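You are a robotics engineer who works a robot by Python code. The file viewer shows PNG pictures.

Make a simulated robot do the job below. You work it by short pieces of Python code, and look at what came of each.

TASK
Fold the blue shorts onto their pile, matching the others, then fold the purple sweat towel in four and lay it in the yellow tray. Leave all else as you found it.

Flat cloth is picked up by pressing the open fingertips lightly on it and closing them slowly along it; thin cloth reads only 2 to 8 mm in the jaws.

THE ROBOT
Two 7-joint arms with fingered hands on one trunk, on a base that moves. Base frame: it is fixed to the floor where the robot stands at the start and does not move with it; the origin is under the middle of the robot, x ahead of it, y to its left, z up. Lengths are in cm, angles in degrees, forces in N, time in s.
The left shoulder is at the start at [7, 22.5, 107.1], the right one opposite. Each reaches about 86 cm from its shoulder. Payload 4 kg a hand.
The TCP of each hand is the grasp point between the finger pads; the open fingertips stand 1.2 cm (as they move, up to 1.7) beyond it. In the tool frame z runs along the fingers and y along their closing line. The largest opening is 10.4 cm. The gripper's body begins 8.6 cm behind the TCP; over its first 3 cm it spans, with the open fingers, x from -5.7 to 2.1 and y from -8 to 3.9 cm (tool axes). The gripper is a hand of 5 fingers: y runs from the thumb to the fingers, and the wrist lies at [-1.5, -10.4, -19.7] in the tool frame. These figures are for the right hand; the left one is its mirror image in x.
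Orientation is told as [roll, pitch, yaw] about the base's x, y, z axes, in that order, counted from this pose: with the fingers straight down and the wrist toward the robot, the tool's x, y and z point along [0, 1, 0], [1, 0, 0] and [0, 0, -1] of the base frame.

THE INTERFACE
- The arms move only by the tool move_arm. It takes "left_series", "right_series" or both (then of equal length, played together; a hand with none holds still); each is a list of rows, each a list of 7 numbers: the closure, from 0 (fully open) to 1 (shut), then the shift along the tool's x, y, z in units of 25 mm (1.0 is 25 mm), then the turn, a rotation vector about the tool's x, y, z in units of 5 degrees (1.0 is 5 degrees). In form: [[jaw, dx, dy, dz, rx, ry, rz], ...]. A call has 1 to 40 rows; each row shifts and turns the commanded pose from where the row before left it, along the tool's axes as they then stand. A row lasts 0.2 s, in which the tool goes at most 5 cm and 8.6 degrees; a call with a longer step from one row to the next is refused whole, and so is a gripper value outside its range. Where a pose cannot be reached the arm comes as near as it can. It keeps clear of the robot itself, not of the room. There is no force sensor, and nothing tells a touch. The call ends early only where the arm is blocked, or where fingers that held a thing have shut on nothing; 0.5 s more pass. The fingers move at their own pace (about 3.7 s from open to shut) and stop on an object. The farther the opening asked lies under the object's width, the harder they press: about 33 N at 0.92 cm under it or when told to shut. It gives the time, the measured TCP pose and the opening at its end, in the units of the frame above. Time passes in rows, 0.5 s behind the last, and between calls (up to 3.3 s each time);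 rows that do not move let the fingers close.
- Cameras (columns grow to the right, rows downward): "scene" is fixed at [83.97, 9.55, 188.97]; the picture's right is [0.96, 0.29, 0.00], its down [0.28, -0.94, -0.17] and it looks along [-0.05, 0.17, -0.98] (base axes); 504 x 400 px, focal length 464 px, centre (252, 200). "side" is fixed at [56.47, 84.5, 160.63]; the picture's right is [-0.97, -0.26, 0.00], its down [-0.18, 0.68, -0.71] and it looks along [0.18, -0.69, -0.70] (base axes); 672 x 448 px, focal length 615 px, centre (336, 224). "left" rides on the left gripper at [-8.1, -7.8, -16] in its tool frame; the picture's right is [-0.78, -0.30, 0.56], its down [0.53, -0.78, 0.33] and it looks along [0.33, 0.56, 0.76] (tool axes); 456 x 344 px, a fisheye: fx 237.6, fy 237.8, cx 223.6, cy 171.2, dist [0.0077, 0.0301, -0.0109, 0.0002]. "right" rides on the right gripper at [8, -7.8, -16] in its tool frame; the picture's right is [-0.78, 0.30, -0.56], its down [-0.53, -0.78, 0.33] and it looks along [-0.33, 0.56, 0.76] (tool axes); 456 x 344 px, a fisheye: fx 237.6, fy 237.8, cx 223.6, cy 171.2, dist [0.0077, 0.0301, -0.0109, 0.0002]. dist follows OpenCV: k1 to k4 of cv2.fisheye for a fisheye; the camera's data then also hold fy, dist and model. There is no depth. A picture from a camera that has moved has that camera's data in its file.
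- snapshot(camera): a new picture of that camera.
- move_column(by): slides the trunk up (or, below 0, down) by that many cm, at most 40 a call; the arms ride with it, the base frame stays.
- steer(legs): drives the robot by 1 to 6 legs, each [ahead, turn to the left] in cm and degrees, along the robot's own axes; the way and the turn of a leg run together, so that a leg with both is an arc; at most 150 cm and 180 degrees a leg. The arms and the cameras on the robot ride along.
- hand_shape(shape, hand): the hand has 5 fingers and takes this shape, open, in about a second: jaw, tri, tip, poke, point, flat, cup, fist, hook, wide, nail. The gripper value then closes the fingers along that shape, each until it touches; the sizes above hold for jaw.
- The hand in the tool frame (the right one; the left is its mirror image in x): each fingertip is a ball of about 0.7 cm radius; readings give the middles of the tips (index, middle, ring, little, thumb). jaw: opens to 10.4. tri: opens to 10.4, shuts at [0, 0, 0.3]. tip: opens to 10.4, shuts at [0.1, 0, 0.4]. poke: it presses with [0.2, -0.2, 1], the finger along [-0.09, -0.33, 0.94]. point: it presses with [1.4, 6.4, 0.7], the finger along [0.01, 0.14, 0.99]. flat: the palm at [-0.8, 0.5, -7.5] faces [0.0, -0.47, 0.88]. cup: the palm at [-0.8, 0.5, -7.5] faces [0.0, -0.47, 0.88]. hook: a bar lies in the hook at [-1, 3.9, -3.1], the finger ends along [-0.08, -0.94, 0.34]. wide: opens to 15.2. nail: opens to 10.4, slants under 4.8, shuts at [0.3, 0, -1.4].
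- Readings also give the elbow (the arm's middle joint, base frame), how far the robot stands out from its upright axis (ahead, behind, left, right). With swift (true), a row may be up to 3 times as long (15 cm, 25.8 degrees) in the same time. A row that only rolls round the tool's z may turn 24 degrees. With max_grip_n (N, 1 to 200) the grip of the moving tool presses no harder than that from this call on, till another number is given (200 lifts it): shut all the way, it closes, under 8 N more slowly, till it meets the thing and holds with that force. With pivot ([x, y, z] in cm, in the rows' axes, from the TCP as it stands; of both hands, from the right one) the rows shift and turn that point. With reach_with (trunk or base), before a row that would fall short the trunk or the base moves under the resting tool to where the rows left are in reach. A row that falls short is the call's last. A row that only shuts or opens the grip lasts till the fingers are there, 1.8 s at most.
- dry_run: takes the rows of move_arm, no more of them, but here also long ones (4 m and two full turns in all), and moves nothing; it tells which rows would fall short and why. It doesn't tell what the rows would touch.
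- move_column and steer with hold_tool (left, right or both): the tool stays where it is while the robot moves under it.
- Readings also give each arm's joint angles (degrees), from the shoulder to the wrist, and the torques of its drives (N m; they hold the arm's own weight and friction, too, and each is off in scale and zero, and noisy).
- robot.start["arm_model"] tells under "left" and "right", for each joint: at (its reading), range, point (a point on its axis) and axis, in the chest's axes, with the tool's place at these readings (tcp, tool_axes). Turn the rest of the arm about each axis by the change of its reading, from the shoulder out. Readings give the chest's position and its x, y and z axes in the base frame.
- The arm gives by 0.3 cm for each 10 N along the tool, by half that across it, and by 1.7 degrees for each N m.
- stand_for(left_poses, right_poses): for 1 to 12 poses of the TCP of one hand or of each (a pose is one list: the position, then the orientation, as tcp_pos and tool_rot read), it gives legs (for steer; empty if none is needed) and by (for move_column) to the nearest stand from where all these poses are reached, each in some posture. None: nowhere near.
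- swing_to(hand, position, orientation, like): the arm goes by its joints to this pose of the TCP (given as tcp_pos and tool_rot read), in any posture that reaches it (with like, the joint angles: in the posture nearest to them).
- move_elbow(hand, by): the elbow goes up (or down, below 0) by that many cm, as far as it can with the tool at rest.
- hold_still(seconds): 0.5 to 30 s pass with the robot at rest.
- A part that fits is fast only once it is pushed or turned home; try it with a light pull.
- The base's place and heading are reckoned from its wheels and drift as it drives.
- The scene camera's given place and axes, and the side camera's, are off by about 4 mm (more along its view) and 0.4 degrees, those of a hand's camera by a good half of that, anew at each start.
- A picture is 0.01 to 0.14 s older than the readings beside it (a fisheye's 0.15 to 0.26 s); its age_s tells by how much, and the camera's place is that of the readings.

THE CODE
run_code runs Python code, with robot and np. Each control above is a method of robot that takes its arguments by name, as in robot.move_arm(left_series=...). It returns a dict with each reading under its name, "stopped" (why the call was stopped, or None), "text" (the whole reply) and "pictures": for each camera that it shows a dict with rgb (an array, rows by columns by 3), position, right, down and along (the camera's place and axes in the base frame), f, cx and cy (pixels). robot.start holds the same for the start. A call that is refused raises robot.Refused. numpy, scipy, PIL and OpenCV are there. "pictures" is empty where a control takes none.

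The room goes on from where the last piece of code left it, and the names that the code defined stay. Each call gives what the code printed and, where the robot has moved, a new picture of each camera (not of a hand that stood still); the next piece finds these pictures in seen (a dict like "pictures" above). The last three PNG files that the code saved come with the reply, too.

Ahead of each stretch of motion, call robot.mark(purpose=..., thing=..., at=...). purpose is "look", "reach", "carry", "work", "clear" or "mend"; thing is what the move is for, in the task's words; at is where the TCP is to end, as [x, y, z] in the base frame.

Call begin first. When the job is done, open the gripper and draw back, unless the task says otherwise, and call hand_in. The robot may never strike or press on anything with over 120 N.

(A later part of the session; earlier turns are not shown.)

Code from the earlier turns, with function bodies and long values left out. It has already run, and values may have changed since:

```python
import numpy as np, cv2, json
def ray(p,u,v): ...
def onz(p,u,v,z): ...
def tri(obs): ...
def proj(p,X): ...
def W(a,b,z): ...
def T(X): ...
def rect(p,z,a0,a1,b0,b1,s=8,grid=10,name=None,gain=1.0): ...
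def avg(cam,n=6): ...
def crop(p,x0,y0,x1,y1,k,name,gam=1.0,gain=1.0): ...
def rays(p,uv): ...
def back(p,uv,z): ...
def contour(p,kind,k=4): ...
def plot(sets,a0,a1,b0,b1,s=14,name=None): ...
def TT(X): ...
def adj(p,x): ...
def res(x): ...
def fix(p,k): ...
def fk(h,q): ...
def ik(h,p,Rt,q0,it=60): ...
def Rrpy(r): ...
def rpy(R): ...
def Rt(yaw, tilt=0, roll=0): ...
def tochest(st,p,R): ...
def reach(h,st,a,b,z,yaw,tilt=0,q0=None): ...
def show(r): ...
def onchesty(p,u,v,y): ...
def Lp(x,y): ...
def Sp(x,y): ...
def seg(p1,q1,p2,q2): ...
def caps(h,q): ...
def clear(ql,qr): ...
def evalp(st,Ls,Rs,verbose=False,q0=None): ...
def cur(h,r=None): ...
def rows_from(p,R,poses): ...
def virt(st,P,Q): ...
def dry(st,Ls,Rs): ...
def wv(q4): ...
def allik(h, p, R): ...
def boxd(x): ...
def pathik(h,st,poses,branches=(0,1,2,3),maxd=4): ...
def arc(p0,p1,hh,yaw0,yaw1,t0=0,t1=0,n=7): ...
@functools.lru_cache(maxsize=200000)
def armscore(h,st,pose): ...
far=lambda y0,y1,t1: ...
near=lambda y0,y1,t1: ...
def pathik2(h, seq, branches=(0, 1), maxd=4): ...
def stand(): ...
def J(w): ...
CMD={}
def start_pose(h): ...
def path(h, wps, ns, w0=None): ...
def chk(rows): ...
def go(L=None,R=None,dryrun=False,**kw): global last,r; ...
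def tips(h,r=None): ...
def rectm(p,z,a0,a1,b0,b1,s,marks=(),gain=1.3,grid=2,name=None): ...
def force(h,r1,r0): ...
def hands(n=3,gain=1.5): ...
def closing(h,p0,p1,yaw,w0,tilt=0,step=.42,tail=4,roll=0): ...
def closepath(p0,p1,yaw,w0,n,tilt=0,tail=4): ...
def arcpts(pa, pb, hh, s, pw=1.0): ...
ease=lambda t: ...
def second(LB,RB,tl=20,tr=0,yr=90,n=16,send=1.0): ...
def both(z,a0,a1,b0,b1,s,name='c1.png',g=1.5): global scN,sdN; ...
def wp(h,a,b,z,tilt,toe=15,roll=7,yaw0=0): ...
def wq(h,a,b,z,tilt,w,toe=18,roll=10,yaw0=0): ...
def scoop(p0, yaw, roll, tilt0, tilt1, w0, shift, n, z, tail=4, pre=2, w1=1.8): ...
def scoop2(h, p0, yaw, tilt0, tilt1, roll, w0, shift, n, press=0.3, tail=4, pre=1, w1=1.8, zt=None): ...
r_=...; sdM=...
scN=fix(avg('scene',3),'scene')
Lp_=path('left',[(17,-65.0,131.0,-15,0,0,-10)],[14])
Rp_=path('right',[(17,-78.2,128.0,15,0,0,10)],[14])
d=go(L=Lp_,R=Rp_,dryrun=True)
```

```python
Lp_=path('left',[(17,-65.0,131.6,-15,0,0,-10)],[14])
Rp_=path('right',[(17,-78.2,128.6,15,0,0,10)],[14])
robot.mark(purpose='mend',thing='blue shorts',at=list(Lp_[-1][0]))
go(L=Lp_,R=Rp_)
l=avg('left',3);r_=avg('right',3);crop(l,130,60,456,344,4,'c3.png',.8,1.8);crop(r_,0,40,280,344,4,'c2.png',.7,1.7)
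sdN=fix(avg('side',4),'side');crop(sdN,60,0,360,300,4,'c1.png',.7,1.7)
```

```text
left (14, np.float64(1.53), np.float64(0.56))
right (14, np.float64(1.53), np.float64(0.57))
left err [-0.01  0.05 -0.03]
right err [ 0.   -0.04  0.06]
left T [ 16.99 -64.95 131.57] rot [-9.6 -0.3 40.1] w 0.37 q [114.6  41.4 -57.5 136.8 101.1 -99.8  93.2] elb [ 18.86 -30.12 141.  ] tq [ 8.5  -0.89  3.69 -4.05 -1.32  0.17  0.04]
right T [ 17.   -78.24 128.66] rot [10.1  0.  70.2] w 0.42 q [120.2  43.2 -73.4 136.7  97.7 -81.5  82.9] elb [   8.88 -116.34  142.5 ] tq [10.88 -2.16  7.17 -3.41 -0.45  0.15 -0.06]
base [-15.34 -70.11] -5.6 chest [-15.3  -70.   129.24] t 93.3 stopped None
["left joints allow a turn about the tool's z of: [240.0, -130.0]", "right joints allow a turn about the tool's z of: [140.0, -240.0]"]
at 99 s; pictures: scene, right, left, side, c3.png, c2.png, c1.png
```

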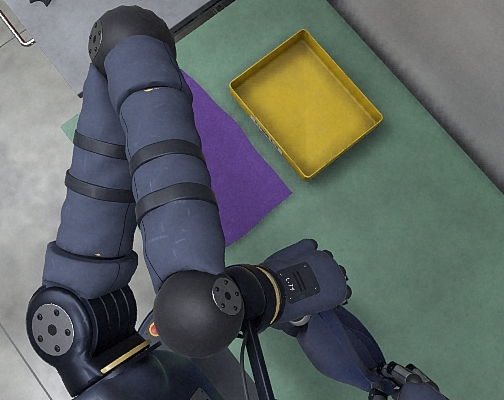

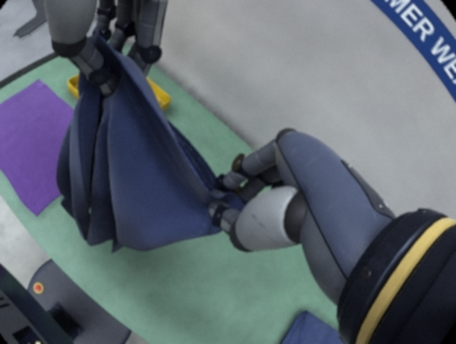

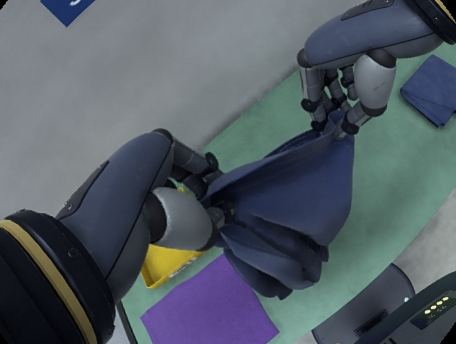

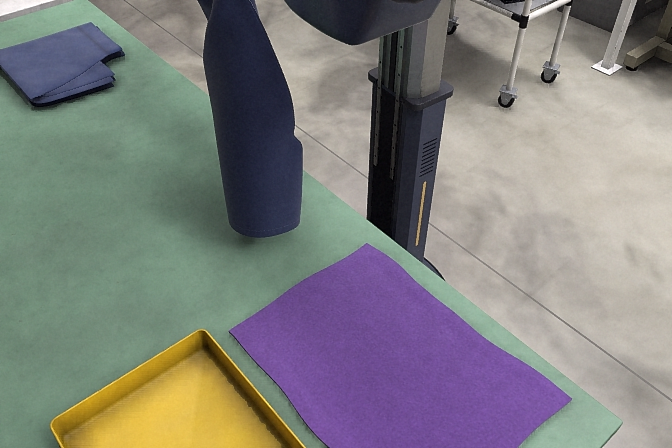

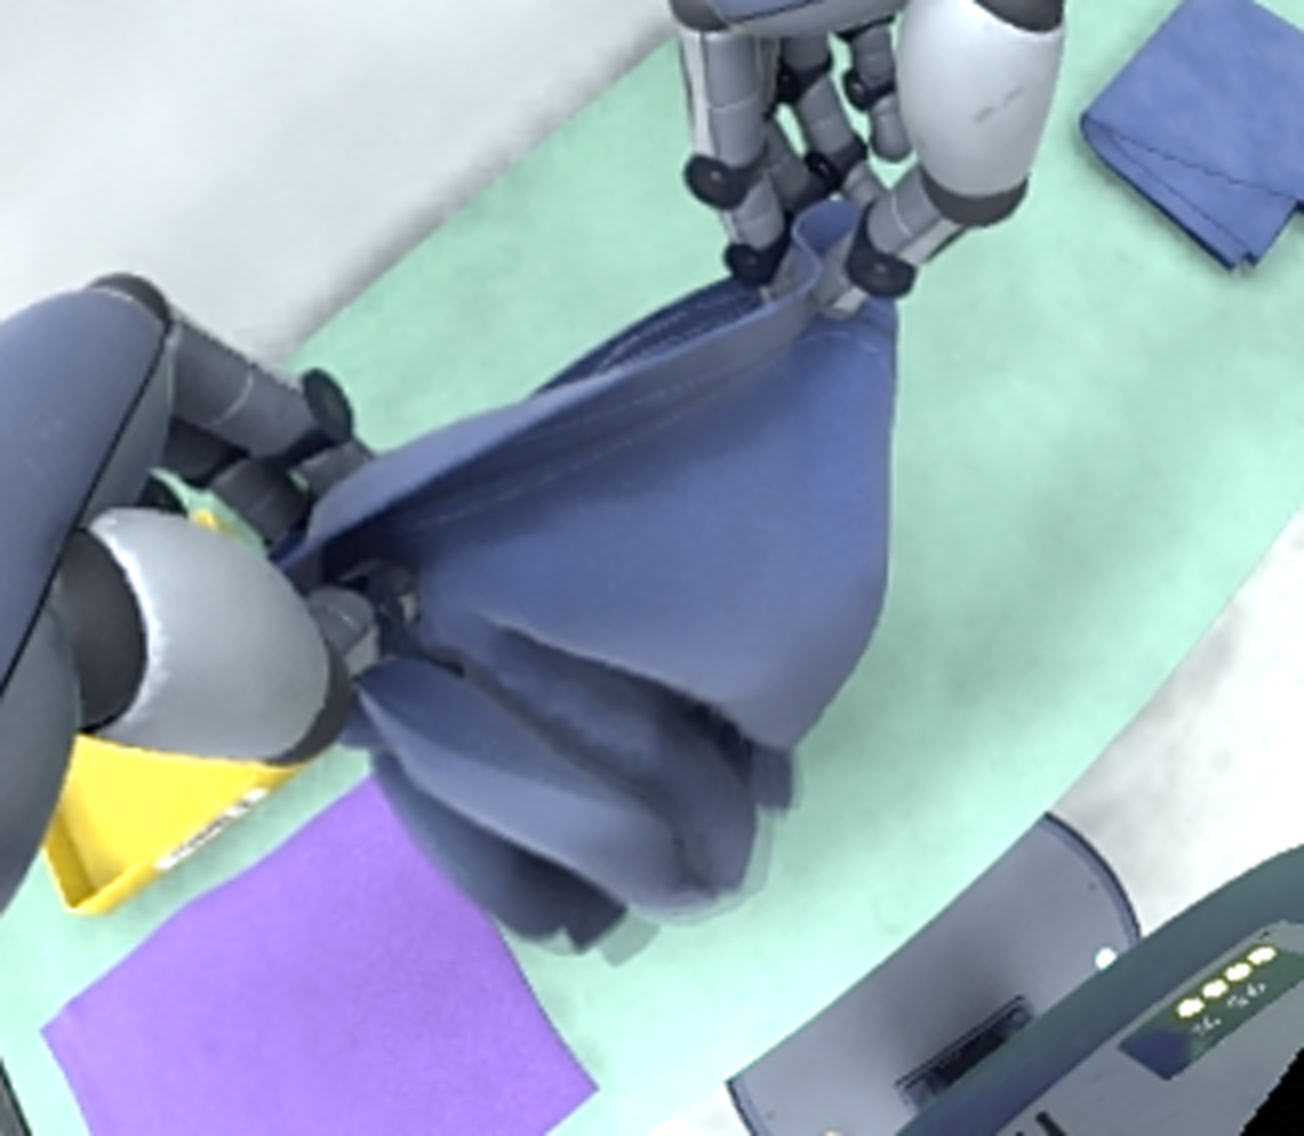

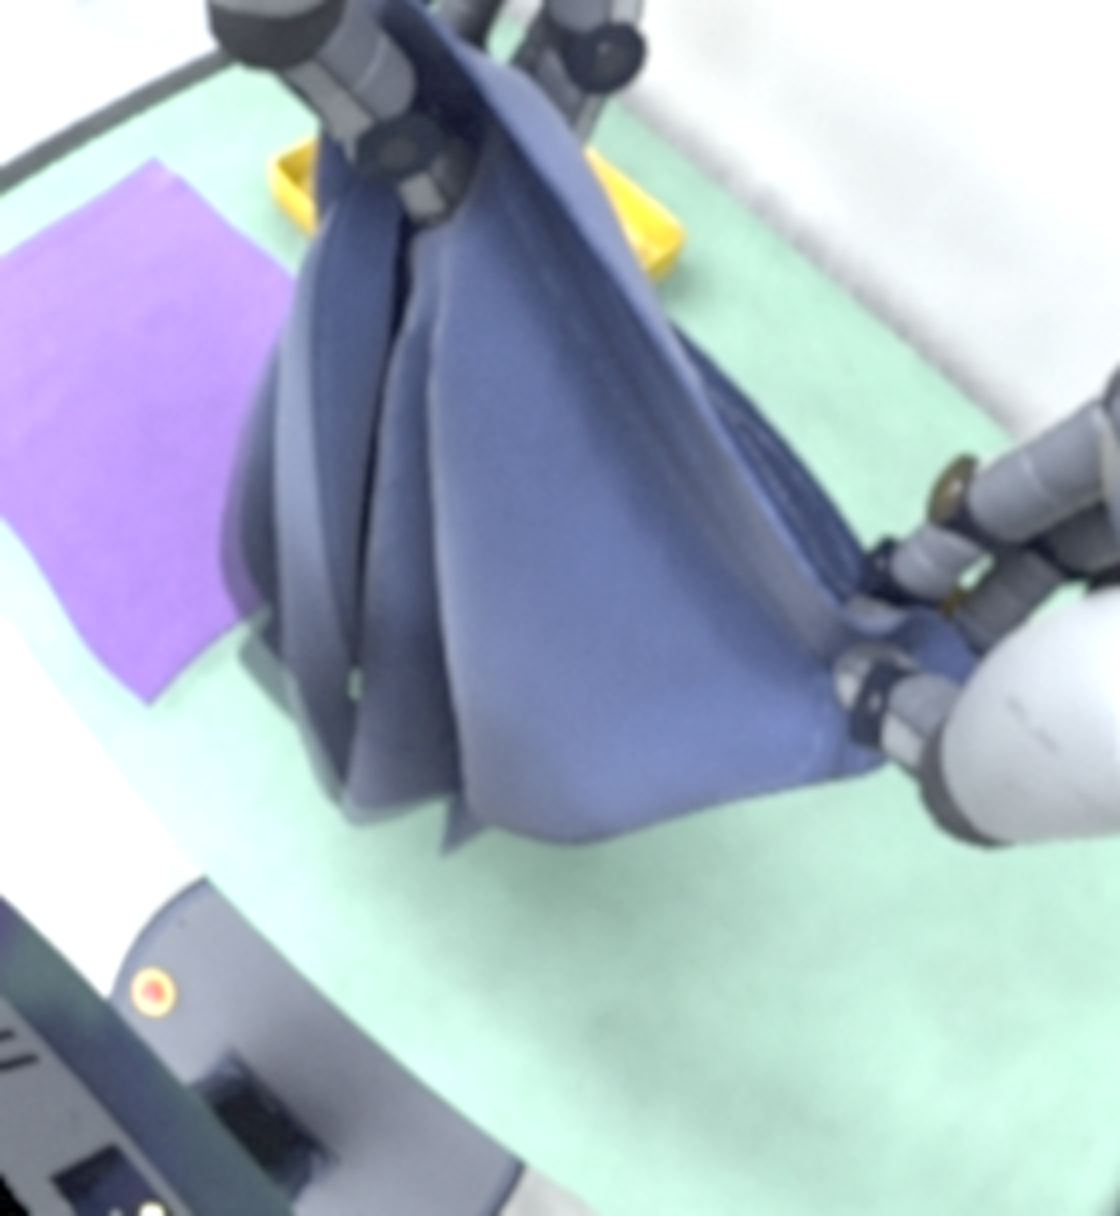

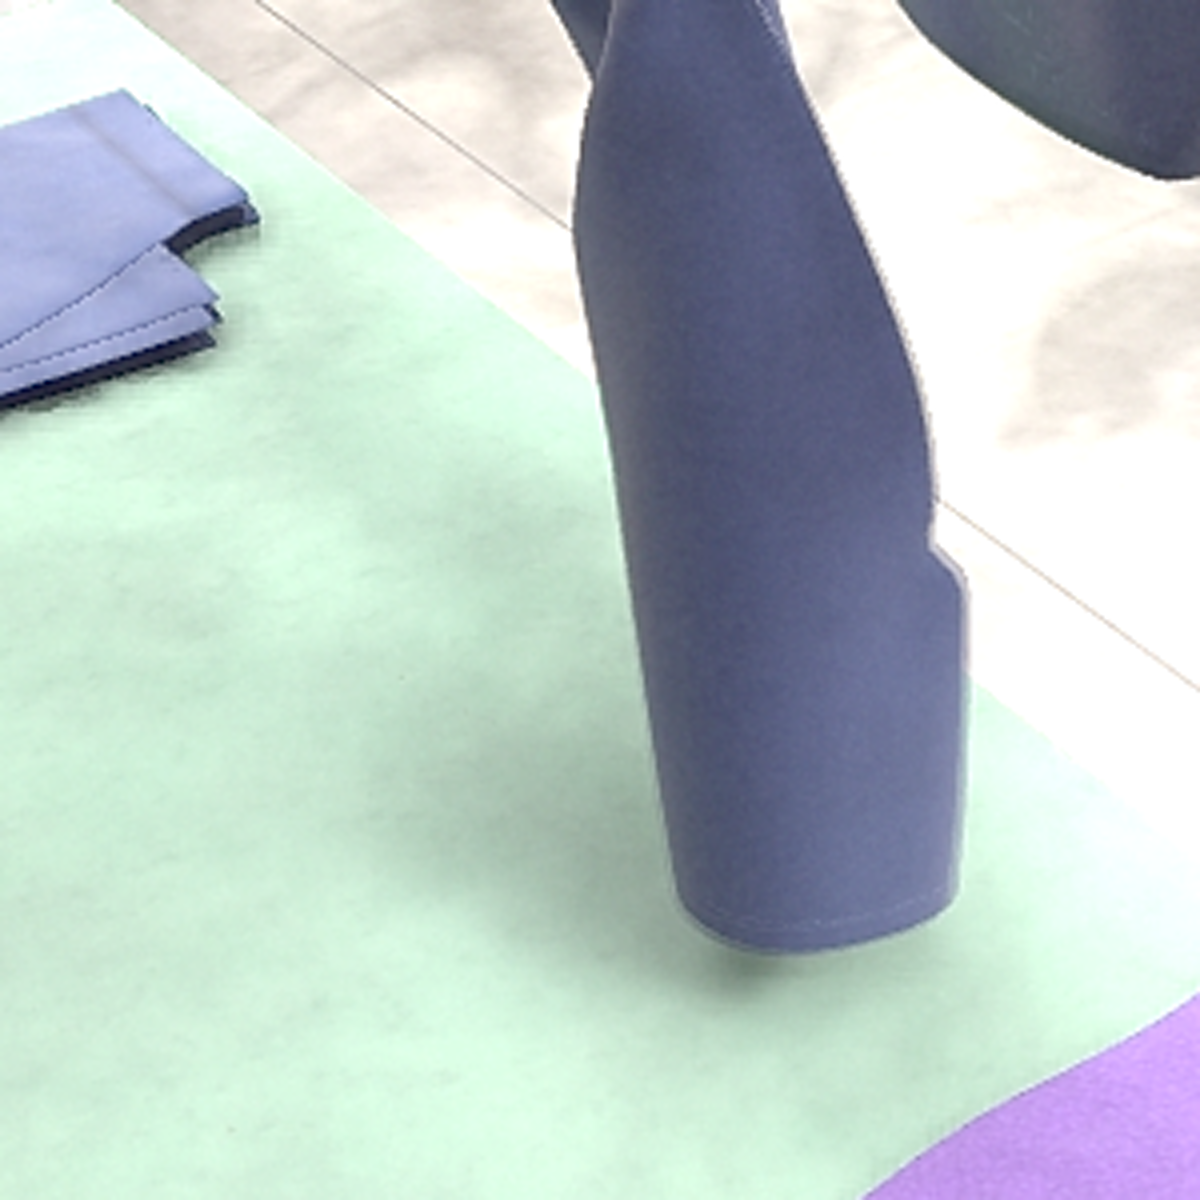

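```python
Rw=[(17.5,-78.2,128.4),(21,-85,122.5),(30,-90.5,112),(42,-91.5,98.5),(51.5,-91,87),(53.5,-90.5,84)]
dz=[3,3,2.5,1.5,.5,0];da=[0,0,0,-.5,-1,-1]
Lp_=path('left',[(a+d2,b+13.3,z-d1,-15,0,0,-10) for (a,b,z),d1,d2 in zip(Rw,dz,da)],[5,6,6,7,6,4])
Rp_=path('right',[(a,b,z,15,0,0,10) for a,b,z in Rw],[5,6,6,7,6,4])
d=go(L=Lp_,R=Rp_,dryrun=True)
if 'every row' in d['text']:
    robot.mark(purpose='mend',thing='blue shorts',at=list(Lp_[-1][0]))
    go(L=Lp_,R=Rp_)
    both(81,0,65,-105,-50,14,'c2.png');crop(sdN,0,120,340,340,4,'c1.png',.8,1.6)
```

```text
left (34, np.float64(2.67), np.float64(0.0))
right (34, np.float64(2.87), np.float64(0.0))
left hand would fall short: row 5, 6 (row 5: joint 4 at its end (1 is at the shoulder); short by 0.8 cm and 0.0 degrees; another posture of the arm reaches the last pose; with reach_with the robot looks for a place from which the rows are in reach)
at 99 s; pictures: scene, side
```

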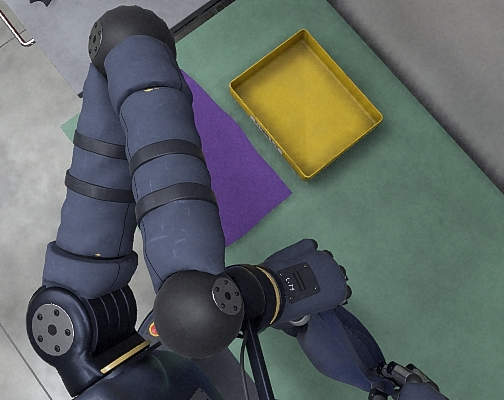

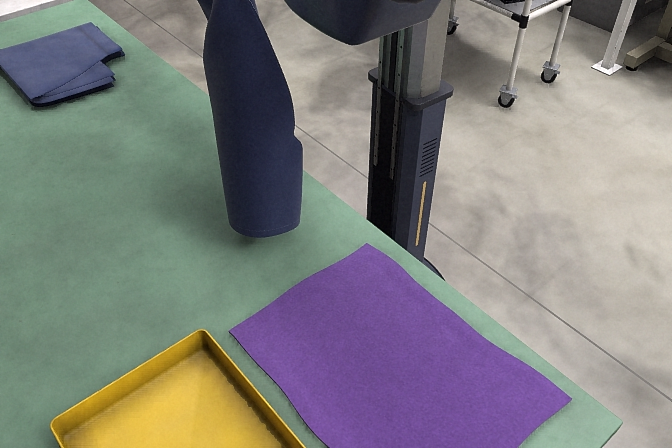

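```python
Rw=[(19.5,-78.8,128.4),(23,-85.5,122.5),(31,-90.5,112),(42.5,-91.5,98.5),(52,-91,87),(54,-90.5,84)]
Lp_=path('left',[(a+d2,b+13.3,z-d1,-15,0,0,-10) for (a,b,z),d1,d2 in zip(Rw,dz,da)],[5,6,6,7,6,4])
Rp_=path('right',[(a,b,z,15,0,0,10) for a,b,z in Rw],[5,6,6,7,6,4])
d=go(L=Lp_,R=Rp_,dryrun=True)
if 'every row' in d['text']:
    robot.mark(purpose='mend',thing='blue shorts',at=list(Lp_[-1][0]))
    go(L=Lp_,R=Rp_)
    both(81,0,65,-105,-50,14,'c2.png');crop(sdN,0,120,340,340,4,'c1.png',.8,1.6)
```

```text
left (34, np.float64(2.66), np.float64(0.0))
right (34, np.float64(2.86), np.float64(0.0))
every row is in reach
left (34, np.float64(2.66), np.float64(0.0))
right (34, np.float64(2.86), np.float64(0.0))
left err [0.22 0.15 0.2 ]
right err [-0.06  0.03  0.02]
left T [ 53.22 -77.05  84.2 ] rot [-9.8 -0.3 40.1] w 0.37 q [ 66.2   6.2 -96.7  45.3  54.8 -32.9  52.8] elb [ 23.96 -49.72 115.8 ] tq [15.53 -0.98  3.99  0.74 -0.3   0.56 -0.06]
right T [ 53.94 -90.47  84.02] rot [10.   0.  70.2] w 0.18 q [ 64.1  18.2 -87.5  38.9  92.  -30.6  -4.2] elb [  17.31 -104.27  115.4 ] tq [22.5   0.42  6.63  2.05  0.26  0.64  0.04]
base [-15.33 -70.11] -5.6 chest [-15.32 -70.02 129.3 ] t 106.9 stopped None
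["left joints allow a turn about the tool's z of: [10.0, -50.0]", "right joints allow a turn about the tool's z of: [0.0, 0.0]"]
at 107 s; pictures: scene, right, left, side, c2.png, c1.png
```

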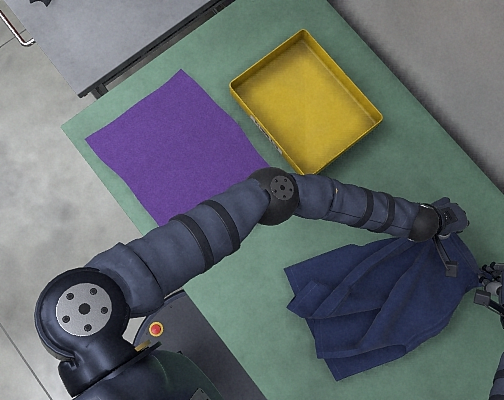

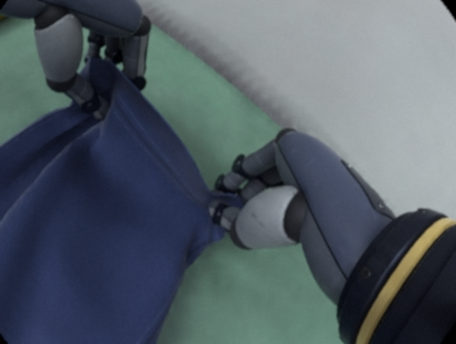

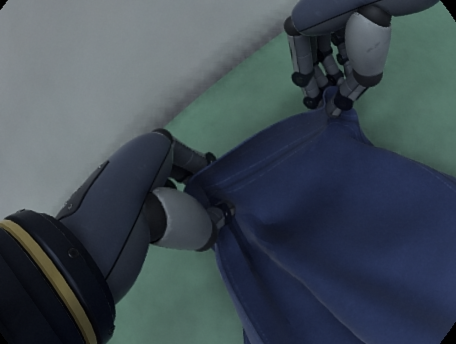

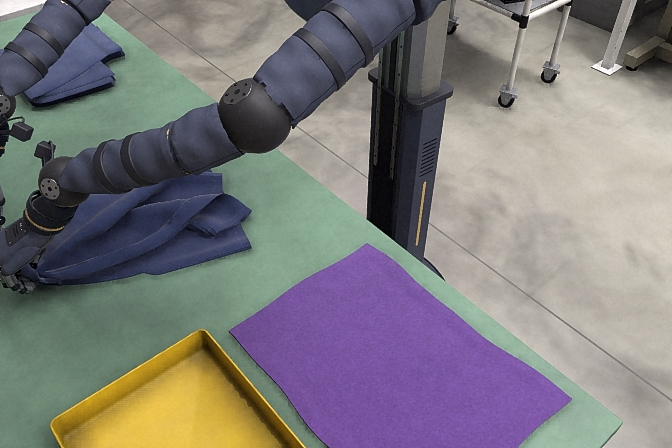

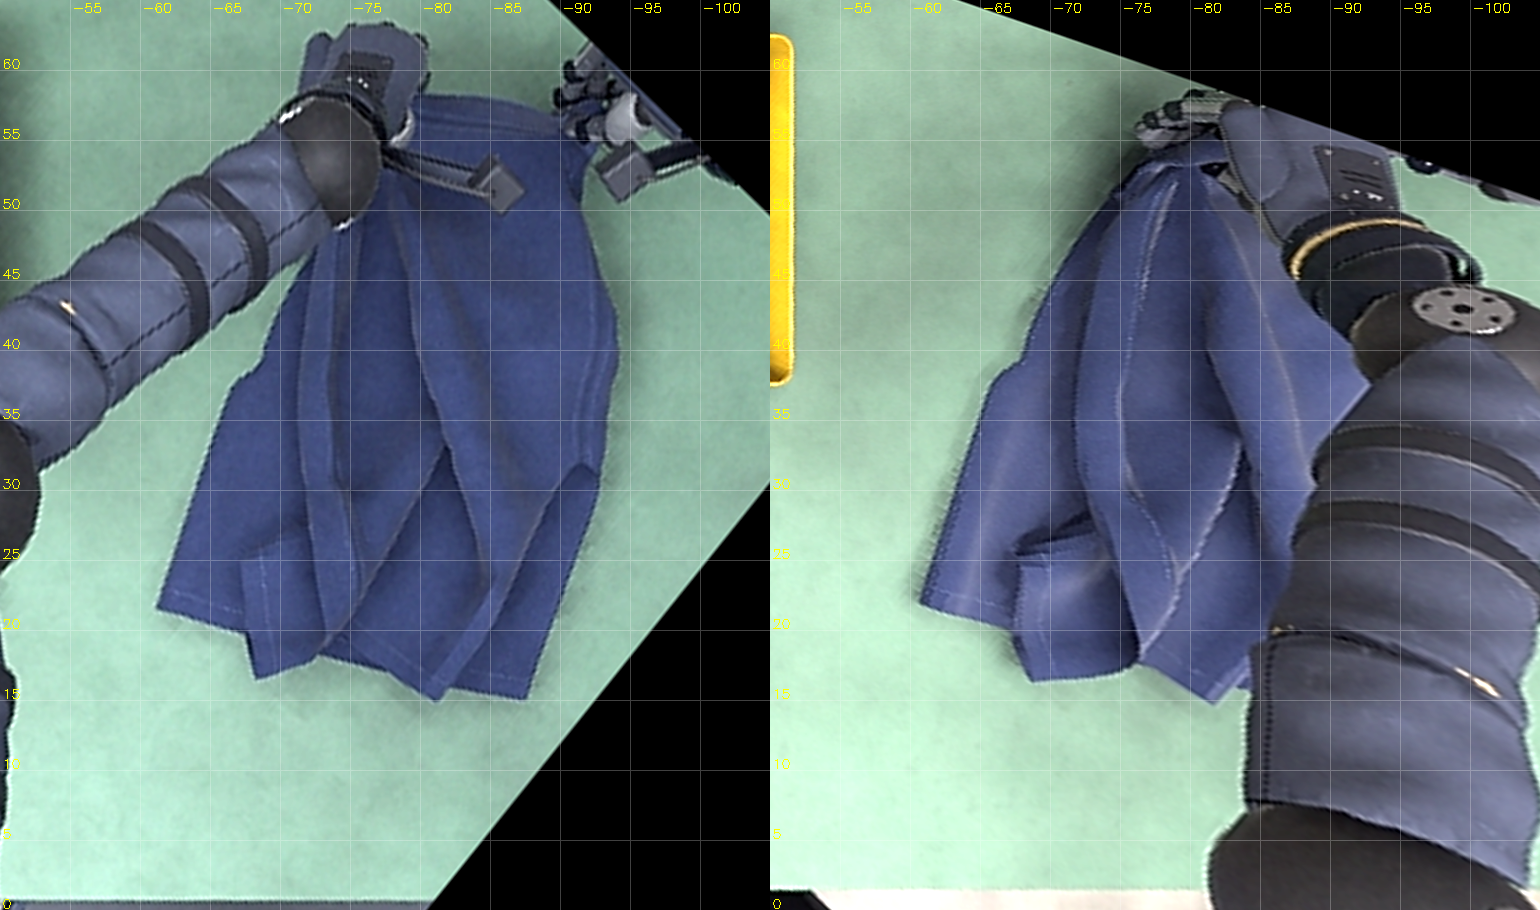

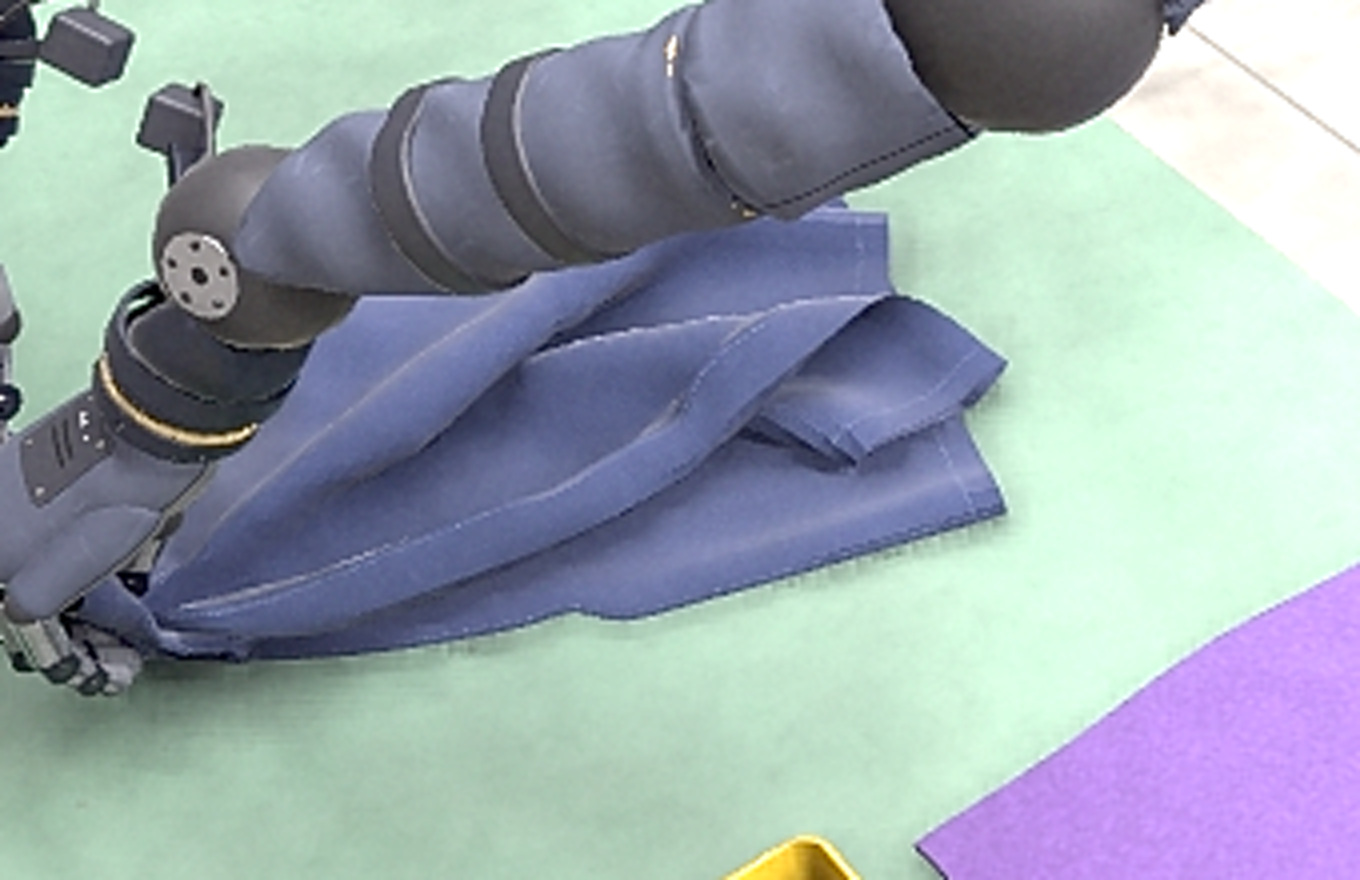

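```python
p=T(cur('right')[0])
Rp_=[(W(53.9,-90.5,84+.15*k),Rt(15,0,10),J(3.2)) for k in range(1,6)]
CM=dict(CMD);CMD['right']=(Rp_[-1][0],Rp_[-1][1])
Rp_+=path('right',[(52,-91.5,90,15,0,3,8),(40,-88,112,35,0,2,0)],[3,7],3.2);CMD.clear();CMD.update(CM)
d=go(R=Rp_,dryrun=True)
if 'every row' in d['text']:
    robot.mark(purpose='mend',thing='blue shorts',at=list(W(31,-67,82)))
    go(R=Rp_)
    last=r=robot.move_column(by=-17,hold_tool='left');CMD.clear();show(r)
    last=r=robot.steer(legs=[[0,-19]],hold_tool='left');CMD.clear();show(r)
    both(81,0,65,-105,-50,14,'c2.png')
```

```text
right (15, np.float64(4.75), np.float64(3.08))
every row is in reach
right (15, np.float64(4.75), np.float64(3.08))
right err [-0.17 -0.01  0.11]
left T [ 53.17 -77.08  84.22] rot [-9.8 -0.4 40.1] w 0.37 q [ 66.3   6.3 -96.6  45.5  54.8 -33.1  52.9] elb [ 24.04 -49.66 115.6 ] tq [15.61 -0.24  3.8   1.12 -0.51  0.55  0.05]
right T [ 39.83 -88.01 112.11] rot [-0.2 -0.1 90.1] w 2.05 q [ 96.7  46.7 -94.1 103.3  82.7 -54.3  19.8] elb [  11.02 -118.02  131.8 ] tq [18.07 -1.11 11.99 -0.13 -0.14  0.66  0.1 ]
base [-15.34 -70.11] -5.6 chest [-15.42 -70.   129.11] t 110.6 stopped None
["right joints allow a turn about the tool's z of: [170.0, -160.0]"]
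left T [ 53.25 -77.11  84.24] rot [-9.7 -0.3 40.1] w 0.37 q [ 82.5  15.3 -93.8  67.2  61.3 -50.1  56.6] elb [ 26.44 -44.7  107.9 ] tq [15.81 -0.08  5.29  0.25 -0.6   0.55 -0.08]
right T [ 39.96 -88.03  95.09] rot [ 0.1  0.1 90.2] w 2.11 q [ 96.3  46.6 -93.8 103.   83.  -54.5  19.3] elb [  11.11 -117.96  114.8 ] tq [17.36 -1.47 11.52 -0.54 -0.16  0.66  0.06]
base [-15.33 -70.11] -5.6 chest [-15.33 -70.02 112.29] t 114.1 stopped None
left T [ 53.25 -77.43  84.14] rot [-9.6 -0.4 39.7] w 0.37 q [ 82.2  46.5 -94.1  90.3  53.8 -53.7  69.6] elb [ 31.72 -42.13 108.7 ] tq [13.51  0.59  5.89  0.43 -0.65  0.3  -0.05]
right T [  30.96 -105.22   95.02] rot [ 0.1  0.1 70.9] w 2.11 q [ 95.8  46.5 -92.9 102.9  82.9 -55.   19.2] elb [  -6.14 -123.98  114.5 ] tq [17.08 -0.91 12.18 -0.18 -0.09  0.63  0.11]
base [-15.49 -69.67] -24.9 chest [-15.32 -70.   112.13] t 117.7 stopped None
at 118 s; pictures: scene, right, left, side, c2.png
```

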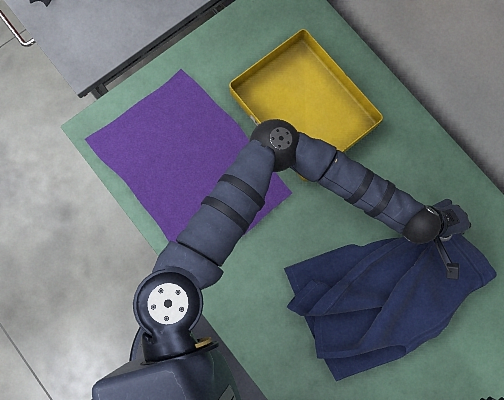

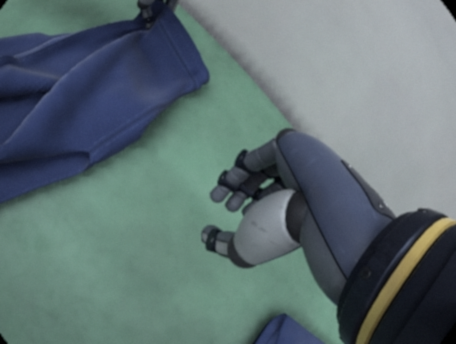

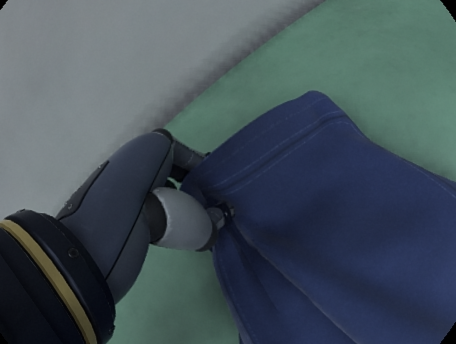

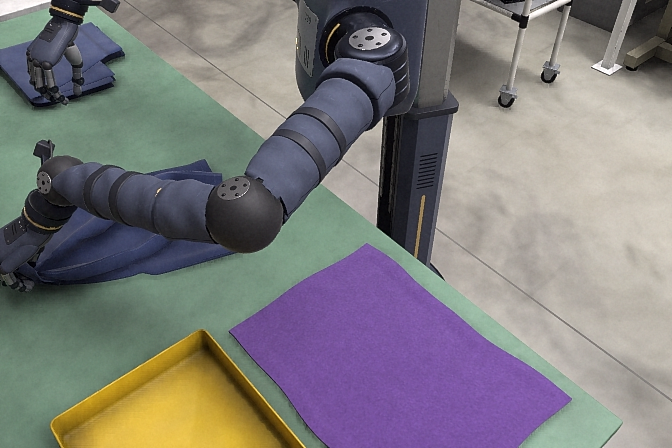

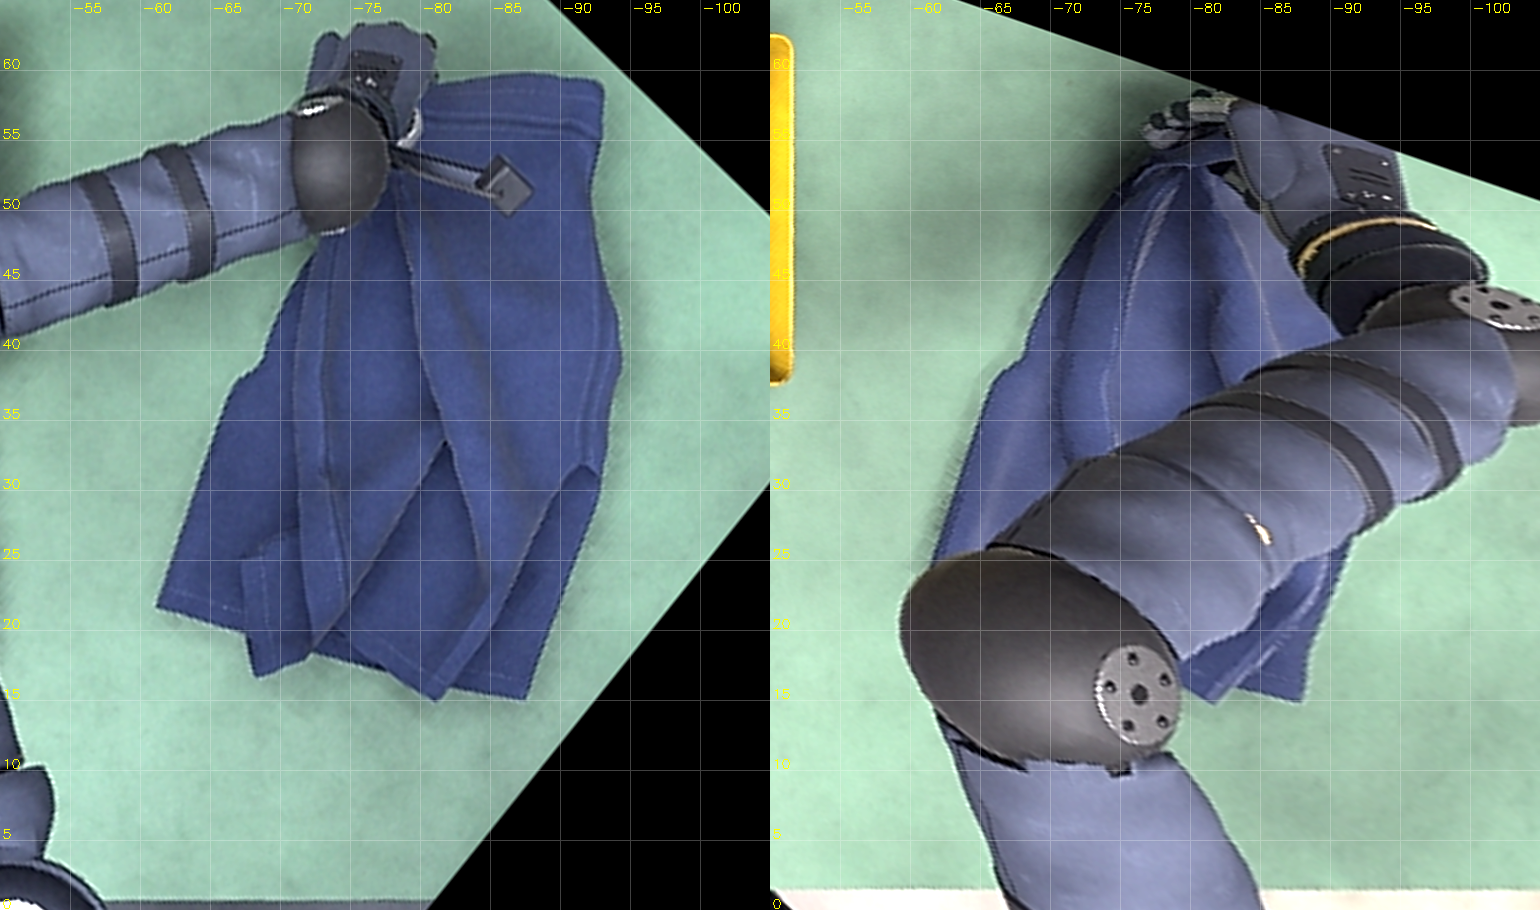

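```python
Rp_=path('right',[(30.2,-76,93,45,0,2,0),(30,-66.8,85.5,50,0,2,0),(30,-66.6,81.1,50,0,2,0)],[8,5,5],2)
d=go(R=Rp_,dryrun=True)
CM=dict(CMD);CMD['right']=Rp_[-1][:2]
R2=path('right',[(17.5,-66.2,81.1,55,0,2,0)],[14],2);CMD.clear();CMD.update(CM)
d2=go(R=Rp_+R2,dryrun=True)
if 'every row' in d2['text']:
    robot.mark(purpose='mend',thing='blue shorts',at=list(Rp_[-1][0]))
    go(R=Rp_);print(tips('right')-[0,0,.7])
    r_=avg('right',3);rectm(r_,80.8,10,45,-95,-55,28,tips('right'),name='c1.png',grid=5,gain=1.4)
```

```text
right (18, np.float64(4.65), np.float64(3.66))
every row is in reach
right (32, np.float64(4.65), np.float64(3.66))
every row is in reach
right (18, np.float64(4.65), np.float64(3.66))
right err [-0.05  0.06  0.26]
left T [ 53.21 -77.42  84.19] rot [-9.6 -0.4 39.7] w 0.37 q [ 82.1  46.5 -94.1  90.2  53.8 -53.6  69.6] elb [ 31.72 -42.13 108.8 ] tq [13.02  0.54  5.84  0.28 -0.82  0.39  0.02]
right T [ 29.95 -66.54  81.36] rot [  0.   -0.3 105.4] w 2.13 q [ 73.2  -2.  -92.8  91.1  59.1 -53.2  23.6] elb [  11.44 -103.72  102.6 ] tq [15.1  -3.02  8.6   2.05 -0.08  0.42 -0.04]
base [-15.49 -69.67] -24.9 chest [-15.38 -70.02 112.19] t 121.6 stopped None
["right joints allow a turn about the tool's z of: [70.0, -70.0]"]
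[[ 30.6  -64.81  80.29]
 [ 31.89 -65.86  80.2 ]
 [ 33.18 -66.95  80.73]
 [ 34.49 -67.82  81.88]
 [ 28.72 -67.93  80.39]]
at 122 s; pictures: scene, right, side, c1.png
```

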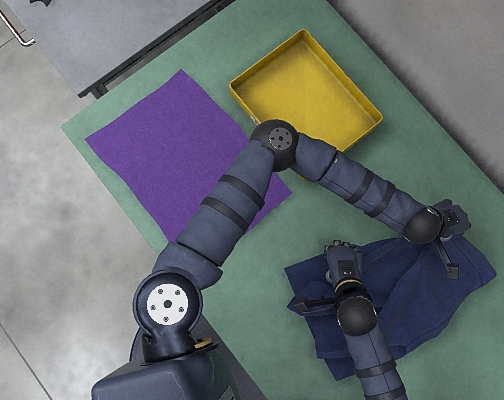

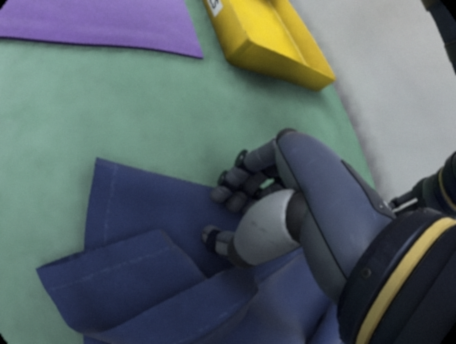

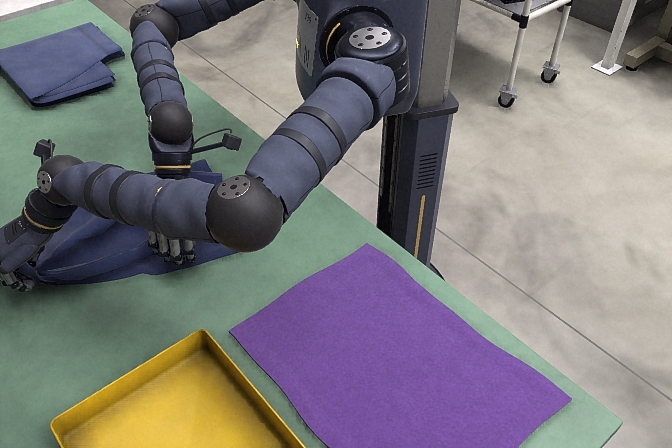

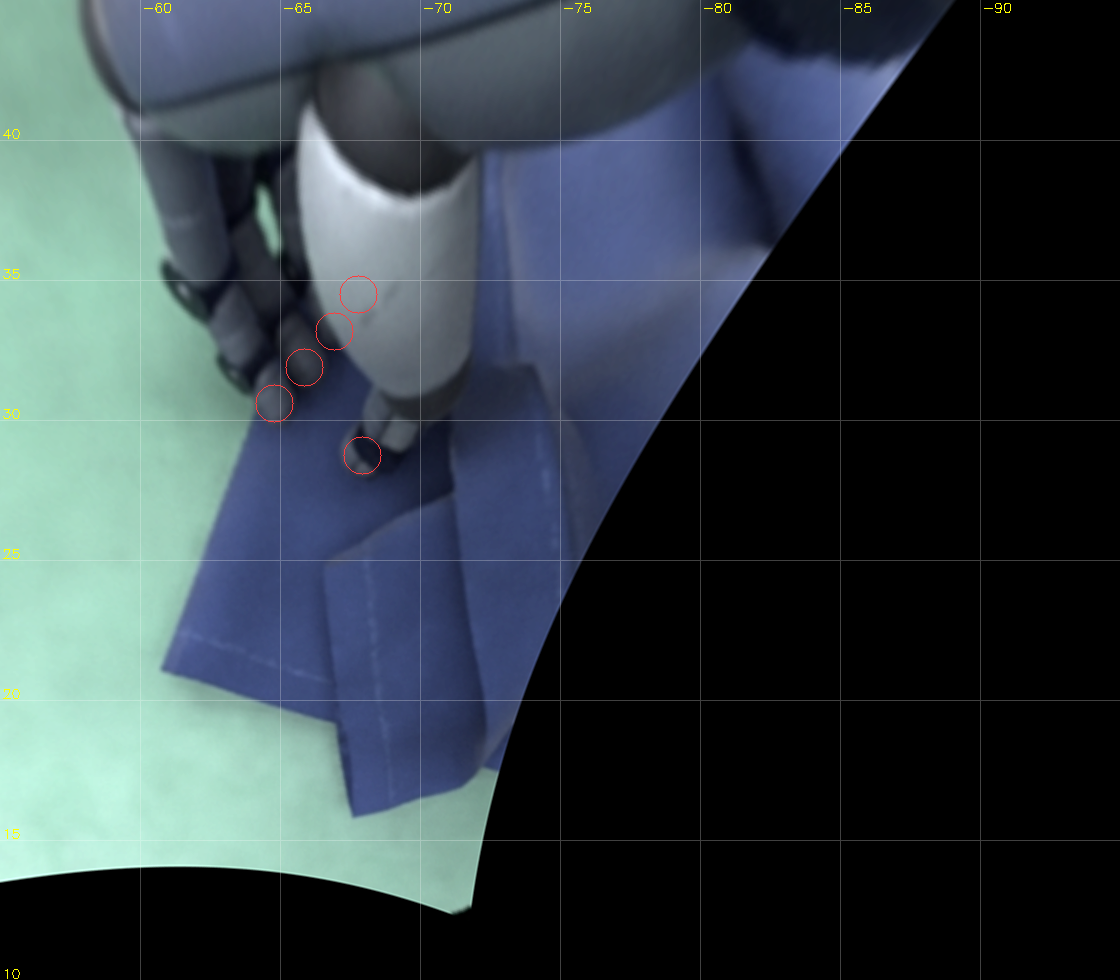

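```python
R2=path('right',[(17.7,-66.2,81.1,55,0,2,0),(17.4,-66.6,88,60,0,4,0)],[15,5],2)
R2=[(p,R,J(2) if i<16 else j) for i,(p,R,j) in enumerate(R2)]
R2=[(np.r_[p[:2],81.1] if i<15 else p,R,j) for i,(p,R,j) in enumerate(R2)]
robot.mark(purpose='mend',thing='blue shorts',at=list(R2[-1][0]))
go(R=R2)
r_=avg('right',3);rectm(r_,80.8,0,45,-100,-55,24,tips('right'),name='c1.png',grid=5,gain=1.4)
both(81,0,65,-105,-50,14,'c2.png');crop(sdN,0,120,340,340,4,'c3.png',.8,1.6)
```

```text
right (20, np.float64(1.85), np.float64(1.0))
right err [-0.06  0.05 -0.01]
left T [ 53.24 -77.4   84.14] rot [-9.6 -0.4 39.7] w 0.35 q [ 82.3  46.5 -94.1  90.3  53.9 -53.8  69.5] elb [ 31.72 -42.13 108.7 ] tq [13.79  1.1   6.13  0.78 -0.79  0.44 -0.01]
right T [ 17.34 -66.55  87.99] rot [  0.   -0.1 115.2] w 3.81 q [ 78.6   4.  -89.9 118.2  60.4 -62.6  32.9] elb [  10.87 -107.28  105.5 ] tq [15.1  -2.04 10.8   2.35 -0.22  0.44  0.1 ]
base [-15.49 -69.67] -24.9 chest [-15.32 -69.99 112.04] t 126.0 stopped None
["right joints allow a turn about the tool's z of: [70.0, -110.0]"]
at 126 s; pictures: scene, right, side, c1.png, c2.png, c3.png
```

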